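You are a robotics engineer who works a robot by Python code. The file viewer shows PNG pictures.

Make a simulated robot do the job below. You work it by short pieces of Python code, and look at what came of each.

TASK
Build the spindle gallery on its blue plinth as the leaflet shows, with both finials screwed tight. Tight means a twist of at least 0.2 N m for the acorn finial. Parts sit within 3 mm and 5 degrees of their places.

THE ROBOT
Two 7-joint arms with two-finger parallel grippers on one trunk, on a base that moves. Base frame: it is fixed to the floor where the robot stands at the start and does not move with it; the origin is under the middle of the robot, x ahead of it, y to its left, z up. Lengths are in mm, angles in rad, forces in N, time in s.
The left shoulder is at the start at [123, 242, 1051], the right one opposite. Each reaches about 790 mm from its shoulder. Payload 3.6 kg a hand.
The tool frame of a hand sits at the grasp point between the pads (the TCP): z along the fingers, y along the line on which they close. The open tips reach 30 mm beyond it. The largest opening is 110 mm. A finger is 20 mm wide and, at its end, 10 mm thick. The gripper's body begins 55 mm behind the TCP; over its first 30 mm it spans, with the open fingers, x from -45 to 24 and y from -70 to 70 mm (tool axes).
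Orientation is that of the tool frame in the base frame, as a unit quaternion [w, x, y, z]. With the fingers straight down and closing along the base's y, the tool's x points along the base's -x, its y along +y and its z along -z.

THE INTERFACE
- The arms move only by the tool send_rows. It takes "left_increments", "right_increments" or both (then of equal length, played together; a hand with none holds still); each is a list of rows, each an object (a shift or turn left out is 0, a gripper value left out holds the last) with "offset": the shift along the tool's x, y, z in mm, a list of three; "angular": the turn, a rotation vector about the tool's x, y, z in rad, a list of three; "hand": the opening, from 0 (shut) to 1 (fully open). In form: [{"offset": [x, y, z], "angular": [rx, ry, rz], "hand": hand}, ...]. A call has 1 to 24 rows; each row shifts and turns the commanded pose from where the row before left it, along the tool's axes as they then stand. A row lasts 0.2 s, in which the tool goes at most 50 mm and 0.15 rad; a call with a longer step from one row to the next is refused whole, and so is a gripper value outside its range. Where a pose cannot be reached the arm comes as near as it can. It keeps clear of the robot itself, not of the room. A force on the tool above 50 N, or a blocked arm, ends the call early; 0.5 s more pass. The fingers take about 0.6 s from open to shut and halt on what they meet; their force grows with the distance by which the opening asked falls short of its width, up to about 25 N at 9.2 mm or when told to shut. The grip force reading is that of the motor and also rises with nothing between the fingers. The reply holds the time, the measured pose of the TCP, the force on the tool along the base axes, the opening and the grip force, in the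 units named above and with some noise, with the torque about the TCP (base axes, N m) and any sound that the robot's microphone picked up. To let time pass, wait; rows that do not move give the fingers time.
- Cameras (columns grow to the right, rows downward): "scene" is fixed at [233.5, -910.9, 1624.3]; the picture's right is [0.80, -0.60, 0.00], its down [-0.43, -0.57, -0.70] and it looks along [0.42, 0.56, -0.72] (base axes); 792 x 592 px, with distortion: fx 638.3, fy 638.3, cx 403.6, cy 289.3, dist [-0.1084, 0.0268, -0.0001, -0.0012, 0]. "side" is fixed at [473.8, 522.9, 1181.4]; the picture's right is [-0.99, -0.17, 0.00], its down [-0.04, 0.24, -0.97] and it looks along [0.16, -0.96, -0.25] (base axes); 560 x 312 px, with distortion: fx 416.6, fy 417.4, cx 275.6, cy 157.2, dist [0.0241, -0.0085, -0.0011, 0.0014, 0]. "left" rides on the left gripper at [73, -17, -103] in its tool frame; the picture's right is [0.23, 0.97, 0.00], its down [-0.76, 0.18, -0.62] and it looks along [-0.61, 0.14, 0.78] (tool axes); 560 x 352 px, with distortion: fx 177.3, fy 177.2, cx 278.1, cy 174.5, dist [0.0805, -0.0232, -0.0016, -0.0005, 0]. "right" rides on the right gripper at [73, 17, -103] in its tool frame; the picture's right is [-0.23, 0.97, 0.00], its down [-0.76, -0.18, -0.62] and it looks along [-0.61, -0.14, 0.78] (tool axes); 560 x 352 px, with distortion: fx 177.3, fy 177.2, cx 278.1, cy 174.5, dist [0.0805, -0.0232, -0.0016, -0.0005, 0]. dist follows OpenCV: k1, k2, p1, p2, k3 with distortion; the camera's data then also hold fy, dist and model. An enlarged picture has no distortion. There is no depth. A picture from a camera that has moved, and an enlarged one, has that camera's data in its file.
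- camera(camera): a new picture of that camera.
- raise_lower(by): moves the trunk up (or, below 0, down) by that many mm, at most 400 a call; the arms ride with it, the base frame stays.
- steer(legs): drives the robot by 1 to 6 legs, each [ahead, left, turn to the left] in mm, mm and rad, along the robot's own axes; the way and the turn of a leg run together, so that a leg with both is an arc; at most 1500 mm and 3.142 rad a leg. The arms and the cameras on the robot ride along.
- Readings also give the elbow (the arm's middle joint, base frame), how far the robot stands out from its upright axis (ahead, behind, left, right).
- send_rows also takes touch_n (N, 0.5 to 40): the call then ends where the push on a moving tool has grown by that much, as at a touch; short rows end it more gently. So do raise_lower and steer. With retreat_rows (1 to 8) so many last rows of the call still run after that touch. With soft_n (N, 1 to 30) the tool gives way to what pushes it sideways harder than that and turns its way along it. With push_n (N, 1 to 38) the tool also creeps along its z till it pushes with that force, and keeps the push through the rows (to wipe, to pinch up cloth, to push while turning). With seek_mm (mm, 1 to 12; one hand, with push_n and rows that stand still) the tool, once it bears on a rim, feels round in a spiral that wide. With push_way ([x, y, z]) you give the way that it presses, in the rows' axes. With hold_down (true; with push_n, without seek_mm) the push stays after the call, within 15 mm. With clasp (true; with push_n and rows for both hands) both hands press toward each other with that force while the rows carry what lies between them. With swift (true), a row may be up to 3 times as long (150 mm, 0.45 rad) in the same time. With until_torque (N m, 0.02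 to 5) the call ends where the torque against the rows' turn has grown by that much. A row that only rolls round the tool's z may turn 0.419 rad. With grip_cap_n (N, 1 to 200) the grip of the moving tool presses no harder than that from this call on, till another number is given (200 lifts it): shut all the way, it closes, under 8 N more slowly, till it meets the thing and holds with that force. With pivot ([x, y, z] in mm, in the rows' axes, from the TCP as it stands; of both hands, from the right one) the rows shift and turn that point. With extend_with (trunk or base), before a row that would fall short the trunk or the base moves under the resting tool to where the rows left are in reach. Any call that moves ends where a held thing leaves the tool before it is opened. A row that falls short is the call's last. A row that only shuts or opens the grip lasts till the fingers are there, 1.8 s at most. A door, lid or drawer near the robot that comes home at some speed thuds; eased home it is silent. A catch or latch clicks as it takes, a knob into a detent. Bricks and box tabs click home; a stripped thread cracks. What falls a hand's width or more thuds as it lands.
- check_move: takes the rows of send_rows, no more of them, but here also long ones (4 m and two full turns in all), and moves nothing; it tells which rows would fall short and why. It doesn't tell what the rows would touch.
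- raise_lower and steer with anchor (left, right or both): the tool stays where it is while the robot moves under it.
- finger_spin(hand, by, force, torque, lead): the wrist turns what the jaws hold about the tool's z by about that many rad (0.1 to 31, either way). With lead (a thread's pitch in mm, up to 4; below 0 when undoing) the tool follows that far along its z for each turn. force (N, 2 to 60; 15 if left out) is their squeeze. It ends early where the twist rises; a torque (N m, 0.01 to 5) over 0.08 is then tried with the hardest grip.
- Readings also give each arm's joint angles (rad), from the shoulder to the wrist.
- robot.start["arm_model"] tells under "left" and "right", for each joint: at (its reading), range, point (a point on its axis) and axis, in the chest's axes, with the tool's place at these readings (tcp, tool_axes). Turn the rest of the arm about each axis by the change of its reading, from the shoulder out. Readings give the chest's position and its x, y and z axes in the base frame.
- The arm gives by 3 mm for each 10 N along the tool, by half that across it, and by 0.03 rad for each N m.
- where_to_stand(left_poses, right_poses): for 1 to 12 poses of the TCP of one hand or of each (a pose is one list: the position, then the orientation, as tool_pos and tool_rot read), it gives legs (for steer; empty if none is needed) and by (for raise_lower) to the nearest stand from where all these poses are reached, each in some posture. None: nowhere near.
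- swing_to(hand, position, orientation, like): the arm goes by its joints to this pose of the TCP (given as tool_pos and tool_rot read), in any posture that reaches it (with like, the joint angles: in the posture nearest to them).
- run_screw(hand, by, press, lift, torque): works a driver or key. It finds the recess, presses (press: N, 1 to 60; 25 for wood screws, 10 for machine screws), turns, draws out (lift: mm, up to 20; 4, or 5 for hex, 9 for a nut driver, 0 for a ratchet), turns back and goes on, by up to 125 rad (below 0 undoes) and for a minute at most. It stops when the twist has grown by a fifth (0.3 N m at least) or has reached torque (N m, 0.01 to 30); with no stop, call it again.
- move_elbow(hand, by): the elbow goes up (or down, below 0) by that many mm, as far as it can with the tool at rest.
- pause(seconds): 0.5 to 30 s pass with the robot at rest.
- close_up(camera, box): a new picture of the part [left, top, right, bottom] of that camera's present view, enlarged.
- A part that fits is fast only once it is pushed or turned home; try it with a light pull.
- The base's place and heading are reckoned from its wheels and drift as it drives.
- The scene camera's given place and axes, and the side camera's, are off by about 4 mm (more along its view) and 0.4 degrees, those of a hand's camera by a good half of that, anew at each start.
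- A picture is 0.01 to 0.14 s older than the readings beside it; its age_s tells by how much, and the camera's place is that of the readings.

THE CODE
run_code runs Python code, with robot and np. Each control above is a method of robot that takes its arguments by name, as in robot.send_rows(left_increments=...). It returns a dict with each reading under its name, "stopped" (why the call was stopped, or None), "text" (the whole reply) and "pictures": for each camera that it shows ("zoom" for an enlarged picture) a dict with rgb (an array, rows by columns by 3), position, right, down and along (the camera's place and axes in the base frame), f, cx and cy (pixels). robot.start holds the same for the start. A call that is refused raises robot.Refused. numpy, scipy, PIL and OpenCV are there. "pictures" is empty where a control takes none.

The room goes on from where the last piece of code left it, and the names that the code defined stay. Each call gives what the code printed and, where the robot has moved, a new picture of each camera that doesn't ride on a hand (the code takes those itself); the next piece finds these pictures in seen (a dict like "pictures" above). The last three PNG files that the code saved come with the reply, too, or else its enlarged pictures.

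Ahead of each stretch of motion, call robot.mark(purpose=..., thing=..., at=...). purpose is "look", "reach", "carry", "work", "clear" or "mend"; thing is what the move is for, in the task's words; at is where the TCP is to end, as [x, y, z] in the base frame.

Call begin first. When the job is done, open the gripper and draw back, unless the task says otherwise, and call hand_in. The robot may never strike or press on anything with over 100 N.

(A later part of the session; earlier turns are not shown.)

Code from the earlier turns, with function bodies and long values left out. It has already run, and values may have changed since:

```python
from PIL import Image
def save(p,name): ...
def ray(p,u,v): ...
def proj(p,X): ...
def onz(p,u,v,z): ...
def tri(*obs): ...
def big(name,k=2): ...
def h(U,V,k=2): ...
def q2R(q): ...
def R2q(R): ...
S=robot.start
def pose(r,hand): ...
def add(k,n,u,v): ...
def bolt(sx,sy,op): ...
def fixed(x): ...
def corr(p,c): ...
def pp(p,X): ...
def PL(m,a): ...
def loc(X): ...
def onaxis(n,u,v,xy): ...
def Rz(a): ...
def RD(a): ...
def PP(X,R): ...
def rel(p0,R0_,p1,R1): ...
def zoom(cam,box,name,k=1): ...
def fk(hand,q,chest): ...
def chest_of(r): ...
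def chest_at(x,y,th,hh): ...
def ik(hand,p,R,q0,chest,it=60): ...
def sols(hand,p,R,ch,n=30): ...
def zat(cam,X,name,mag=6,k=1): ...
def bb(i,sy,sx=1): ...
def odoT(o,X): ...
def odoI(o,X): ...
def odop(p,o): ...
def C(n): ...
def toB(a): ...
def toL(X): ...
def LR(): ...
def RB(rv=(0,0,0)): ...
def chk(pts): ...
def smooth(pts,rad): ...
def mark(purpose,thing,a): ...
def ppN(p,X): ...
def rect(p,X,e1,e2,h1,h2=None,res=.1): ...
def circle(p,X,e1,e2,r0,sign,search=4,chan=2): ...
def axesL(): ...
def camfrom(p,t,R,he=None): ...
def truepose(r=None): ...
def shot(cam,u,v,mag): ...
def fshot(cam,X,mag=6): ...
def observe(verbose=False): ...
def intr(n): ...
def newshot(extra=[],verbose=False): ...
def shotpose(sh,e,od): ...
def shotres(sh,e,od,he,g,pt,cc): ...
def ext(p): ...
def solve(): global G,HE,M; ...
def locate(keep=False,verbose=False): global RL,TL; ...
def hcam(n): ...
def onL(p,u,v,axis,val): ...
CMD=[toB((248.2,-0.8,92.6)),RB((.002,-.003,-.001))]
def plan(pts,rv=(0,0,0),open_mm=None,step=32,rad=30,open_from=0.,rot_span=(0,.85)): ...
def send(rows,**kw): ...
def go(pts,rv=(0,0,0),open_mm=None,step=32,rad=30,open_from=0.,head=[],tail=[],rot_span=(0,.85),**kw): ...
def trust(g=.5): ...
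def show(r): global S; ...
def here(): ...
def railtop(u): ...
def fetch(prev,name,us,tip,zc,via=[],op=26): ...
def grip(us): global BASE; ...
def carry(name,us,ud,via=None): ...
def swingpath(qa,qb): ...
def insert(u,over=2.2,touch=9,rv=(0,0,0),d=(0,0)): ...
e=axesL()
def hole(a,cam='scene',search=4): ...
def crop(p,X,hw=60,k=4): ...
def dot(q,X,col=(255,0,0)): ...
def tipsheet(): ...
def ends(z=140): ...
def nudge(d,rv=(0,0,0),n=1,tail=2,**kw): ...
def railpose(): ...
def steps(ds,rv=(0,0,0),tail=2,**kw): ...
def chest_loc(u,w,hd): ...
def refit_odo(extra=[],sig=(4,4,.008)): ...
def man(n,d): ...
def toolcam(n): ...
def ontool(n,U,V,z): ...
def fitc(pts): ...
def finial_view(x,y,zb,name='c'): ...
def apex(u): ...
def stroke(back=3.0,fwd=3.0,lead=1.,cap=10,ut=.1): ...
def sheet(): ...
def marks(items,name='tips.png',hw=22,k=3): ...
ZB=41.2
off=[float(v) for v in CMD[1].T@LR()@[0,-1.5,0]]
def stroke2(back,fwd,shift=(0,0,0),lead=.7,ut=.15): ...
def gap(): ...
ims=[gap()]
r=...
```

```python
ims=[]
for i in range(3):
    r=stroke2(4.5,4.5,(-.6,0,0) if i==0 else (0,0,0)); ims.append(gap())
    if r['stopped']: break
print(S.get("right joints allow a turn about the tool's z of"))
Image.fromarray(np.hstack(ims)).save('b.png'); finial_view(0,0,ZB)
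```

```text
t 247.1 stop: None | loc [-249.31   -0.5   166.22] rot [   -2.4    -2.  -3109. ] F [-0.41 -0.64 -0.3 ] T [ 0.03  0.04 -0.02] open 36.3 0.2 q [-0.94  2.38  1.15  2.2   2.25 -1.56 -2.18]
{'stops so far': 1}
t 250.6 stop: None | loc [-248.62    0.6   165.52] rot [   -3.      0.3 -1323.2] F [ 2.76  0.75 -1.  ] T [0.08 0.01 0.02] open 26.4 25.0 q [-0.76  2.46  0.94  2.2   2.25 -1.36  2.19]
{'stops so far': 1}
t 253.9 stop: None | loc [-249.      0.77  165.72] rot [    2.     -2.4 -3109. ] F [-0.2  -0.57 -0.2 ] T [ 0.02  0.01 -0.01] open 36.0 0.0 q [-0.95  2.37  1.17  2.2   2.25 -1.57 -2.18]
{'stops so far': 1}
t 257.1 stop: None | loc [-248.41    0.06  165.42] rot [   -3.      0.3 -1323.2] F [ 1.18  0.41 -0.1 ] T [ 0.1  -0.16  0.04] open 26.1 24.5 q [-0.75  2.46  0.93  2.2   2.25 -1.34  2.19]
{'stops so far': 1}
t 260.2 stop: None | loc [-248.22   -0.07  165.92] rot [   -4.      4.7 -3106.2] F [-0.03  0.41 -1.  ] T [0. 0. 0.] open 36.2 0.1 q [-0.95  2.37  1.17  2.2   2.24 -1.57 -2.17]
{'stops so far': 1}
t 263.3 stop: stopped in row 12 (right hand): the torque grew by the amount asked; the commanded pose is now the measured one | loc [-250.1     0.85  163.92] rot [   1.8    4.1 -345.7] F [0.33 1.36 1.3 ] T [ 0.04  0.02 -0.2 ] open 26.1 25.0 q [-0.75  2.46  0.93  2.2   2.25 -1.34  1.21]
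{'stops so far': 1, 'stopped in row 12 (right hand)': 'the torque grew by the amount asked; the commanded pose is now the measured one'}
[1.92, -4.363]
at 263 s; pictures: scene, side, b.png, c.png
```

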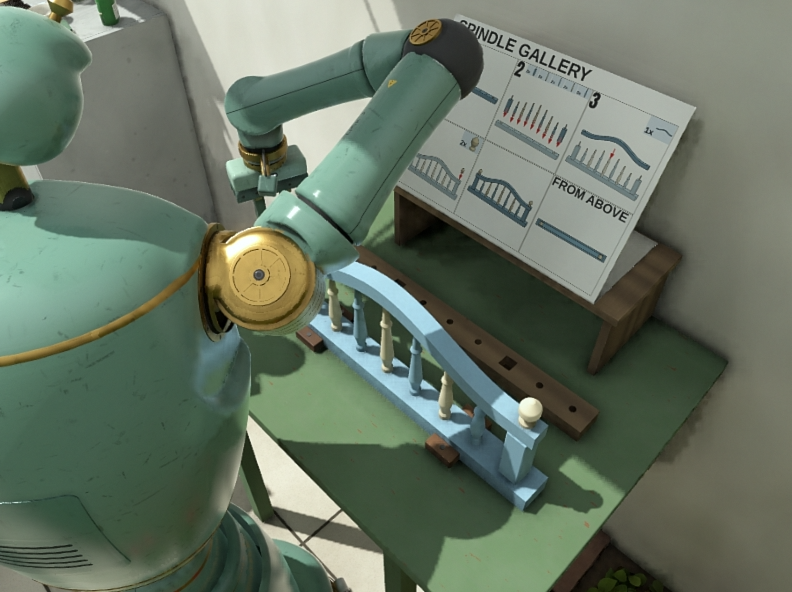

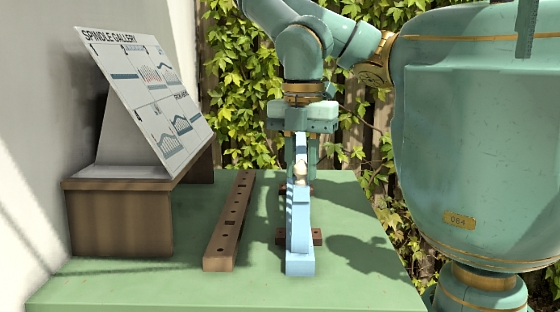

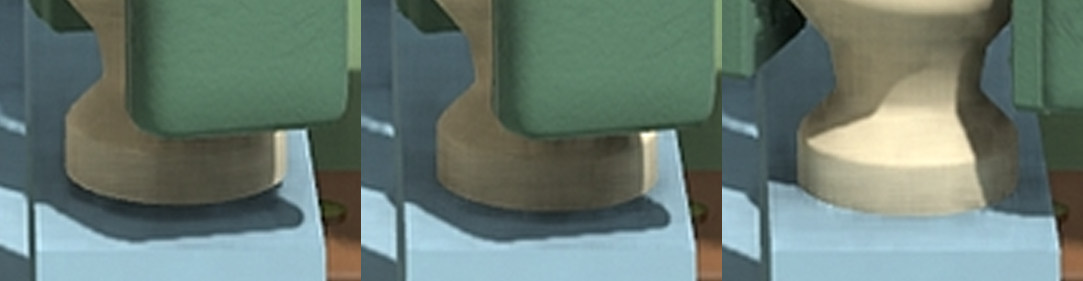

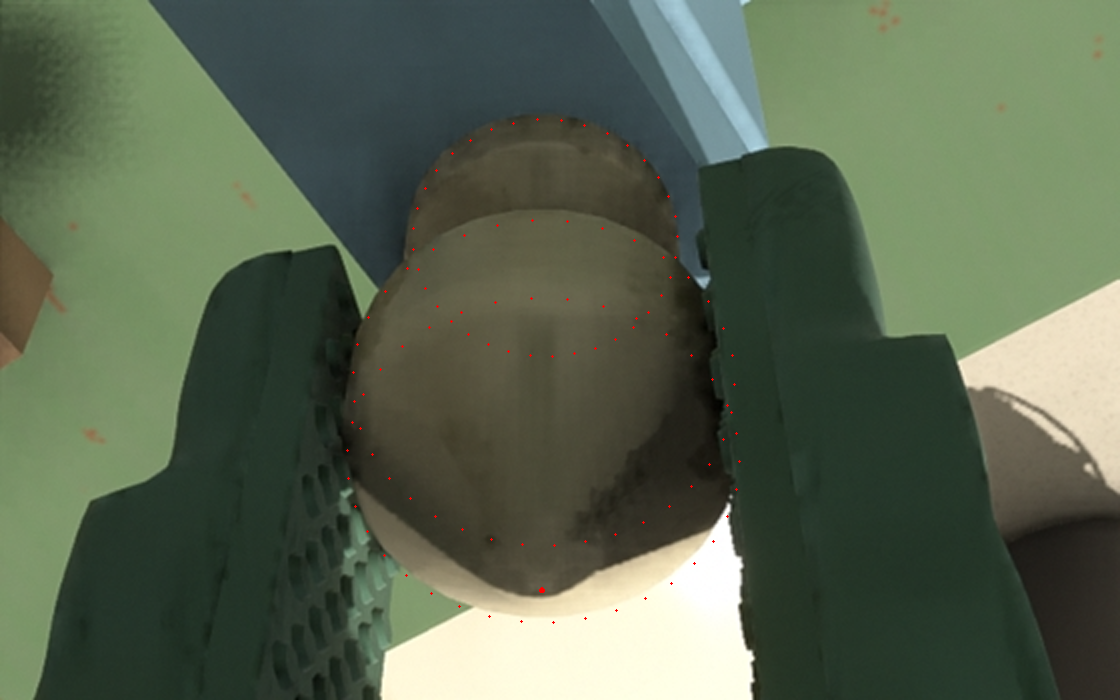

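```python
r=send([{'angular':[0,0,.08]}]*6); tq=[r['right_torque'][2]]
for i in range(6):
    if r['stopped'] or sum(t>=.25 for t in tq)>=2: break
    r=send([{'angular':[0,0,.06]}]*2); tq.append(r['right_torque'][2])
print(tq); zat('side',PL(M,(-250,0,135)),'b',6,2); finial_view(0,0,ZB)
```

```text
t 264.9 stop: None | loc [-250.31    1.39  164.22] rot [   5.6   -3.4 -813.4] F [ 1.78  0.92 -0.2 ] T [ 0.02 -0.03  0.09] open 26.1 24.9 q [-0.77  2.46  0.95  2.19  2.26 -1.37  1.7 ]
{'stops so far': 1}
t 265.5 stop: None | loc [-249.91    1.33  165.32] rot [   7.9    6.7 -926.1] F [0.05 2.12 0.7 ] T [-0.   -0.03  0.27] open 26.1 24.9 q [-0.74  2.47  0.92  2.2   2.25 -1.34  1.79]
{'stops so far': 1}
t 266.1 stop: None | loc [-248.75   -0.8   164.92] rot [    0.5     5.9 -1043.9] F [1.53 0.65 1.1 ] T [-0.02 -0.03  0.23] open 26.2 24.9 q [-0.75  2.46  0.93  2.2   2.25 -1.34  1.92]
{'stops so far': 1}
t 267.0 stop: None | loc [-248.93   -1.27  164.82] rot [    4.9     4.1 -1174.8] F [ 0.79 -0.13  1.4 ] T [ 0.05 -0.02  0.12] open 25.9 25.3 q [-0.73  2.48  0.9   2.2   2.25 -1.31  2.03]
{'stops so far': 1}
t 267.8 stop: None | loc [-249.     -1.06  164.72] rot [    6.3     2.5 -1292.2] F [-1.18  0.81  0.9 ] T [ 0.05 -0.01  0.21] open 25.9 25.1 q [-0.76  2.46  0.94  2.2   2.25 -1.36  2.17]
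{'stops so far': 1}
t 268.6 stop: None | loc [-249.02   -1.16  164.62] rot [    3.3     2.8 -1406.4] F [2.09 0.36 0.8 ] T [-0.01  0.02  0.23] open 26.0 25.1 q [-0.74  2.47  0.92  2.2   2.25 -1.33  2.27]
{'stops so far': 1}
t 269.3 stop: None | loc [-249.05   -0.75  164.52] rot [    4.5    -1.9 -1527.5] F [0.69 0.49 1.5 ] T [-0.03 -0.    0.17] open 26.5 24.8 q [-0.73  2.48  0.91  2.2   2.26 -1.33  2.38]
{'stops so far': 1}
[0.09, 0.27, 0.23, 0.12, 0.21, 0.23, 0.17]
at 269 s; pictures: scene, side, b.png, c.png
```

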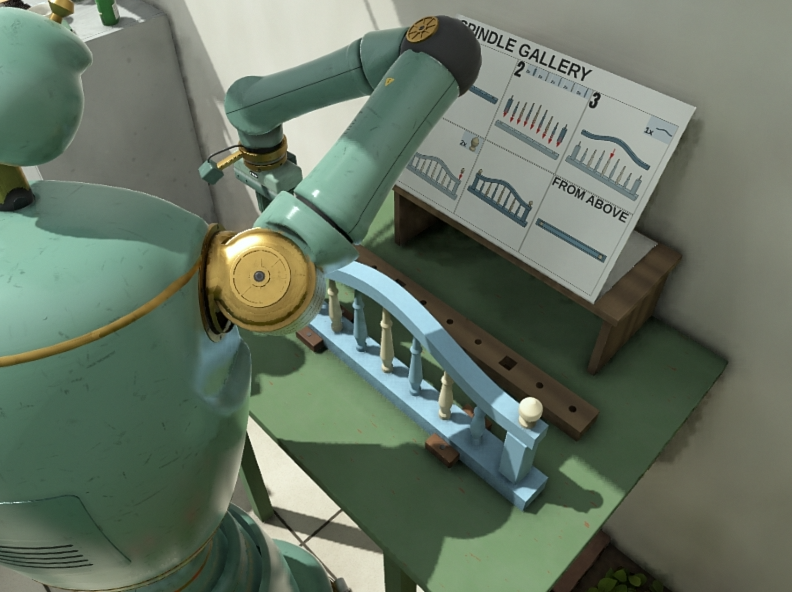

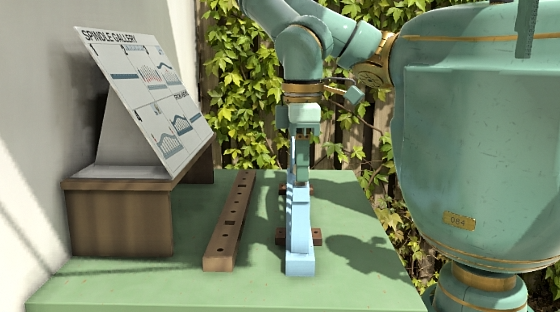

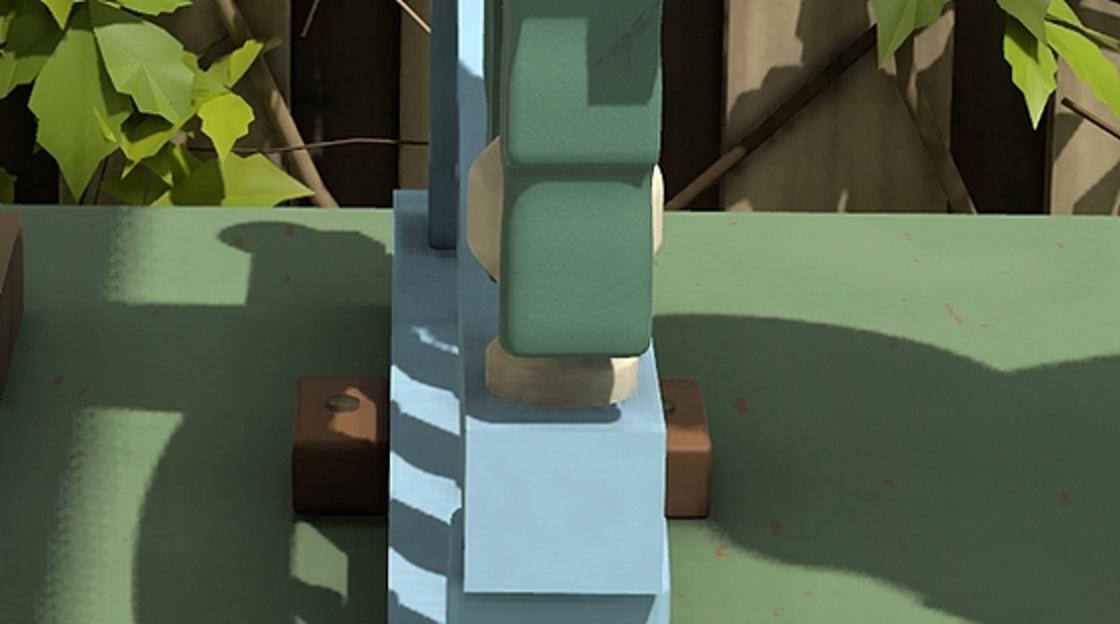

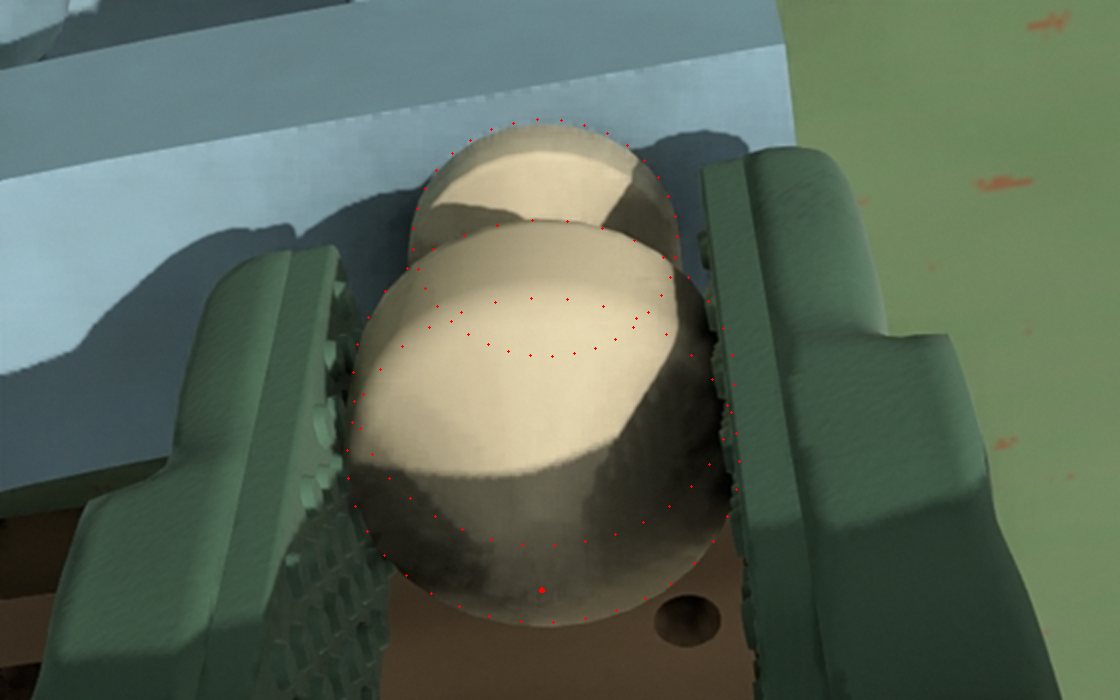

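```python
p=here(); mark('clear','second acorn finial',(p[0],p[1]+25,290))
rows=plan([(p[0],p[1],235),(p[0],p[1]+25,290)],rv=None,step=30,rad=20,open_mm=70,open_from=.4)
c=robot.check_move(right_increments=rows)['text']; print(c)
if 'every' in c: send([{'hand':46/110}]+rows+[{},{}])
marks([('side',a) for a in[(-272,14,124),(-272,-14,124),(-272,-14,100),(-250,0,170),(250,0,170),(-290,25,0),(-290,-25,0),(-265.5,-15.5,0),(0,-14,184)]]+[('scene',a) for a in[(272,14,124),(272,-14,124),(272,-14,100),(250,0,170),(-250,0,170),(290,25,0),(290,-25,0),(265.5,-15.5,0),(0,-14,184)]])
zat('scene',PL(M,(30,0,90)),'a',2.3); zoom('right',[60,0,460,230],'c',2)
```

```text
every row is in reach
t 271.5 stop: None | loc [-249.6    24.8   291.02] rot [    1.4    -1.7 -1539.7] F [0.1  0.42 0.35] T [ 0.01  0.02 -0.05] open 70.3 0.2 q [-0.49  2.44  0.99  2.01  2.7  -1.67  2.28]
{'stops so far': 1}
at 272 s; pictures: scene, side, tips.png, a.png, c.png
```

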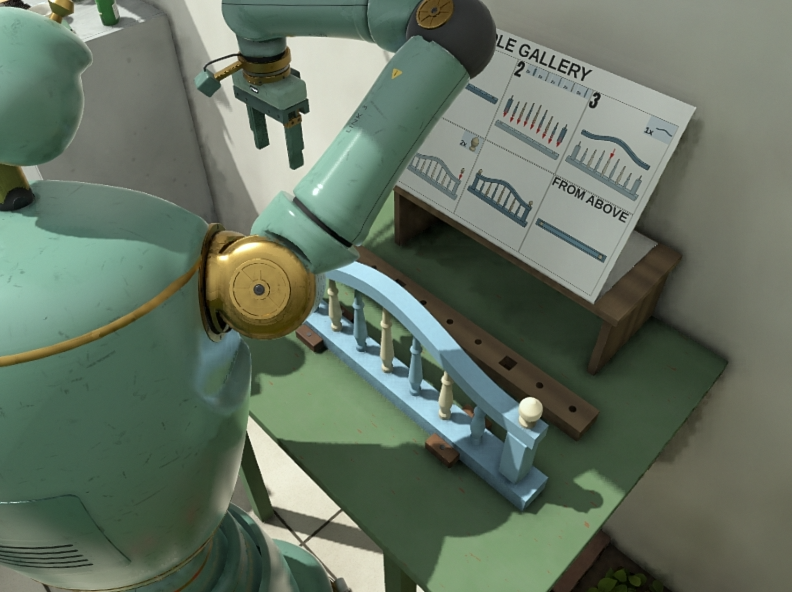

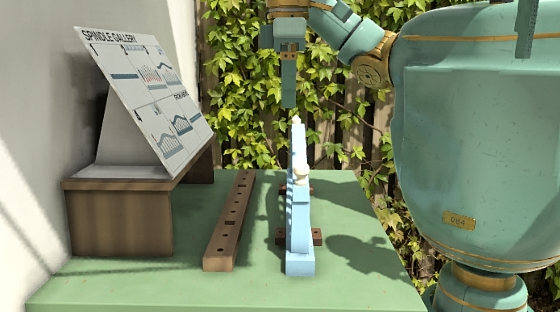

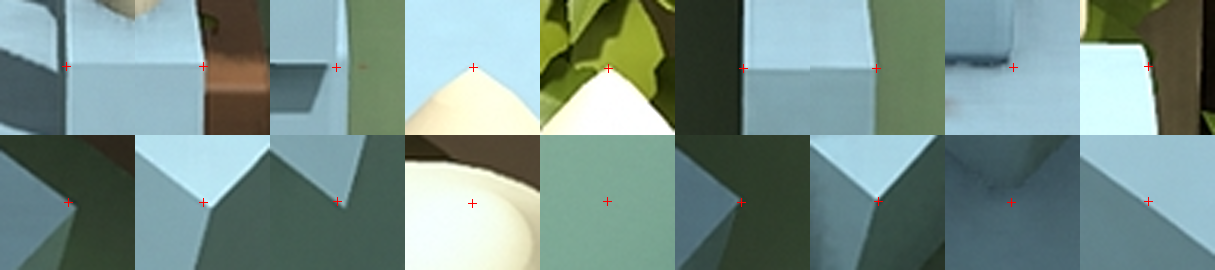

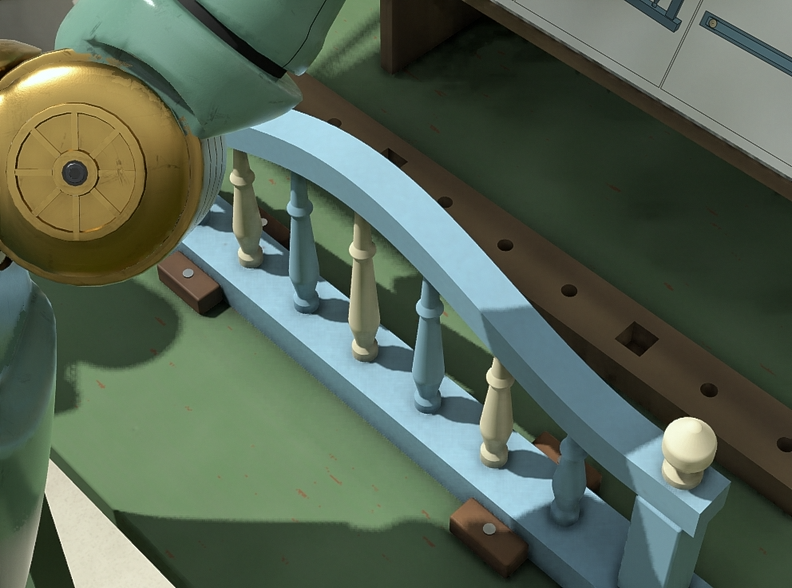

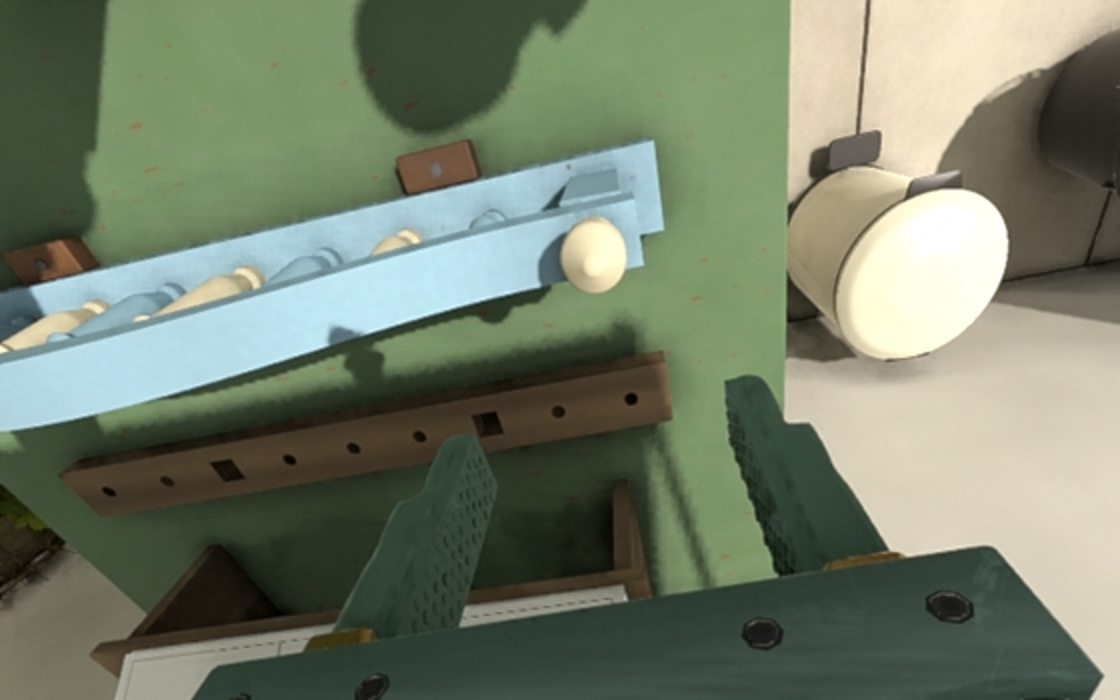

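Request:
hand_in()

```text
Handed in.
```

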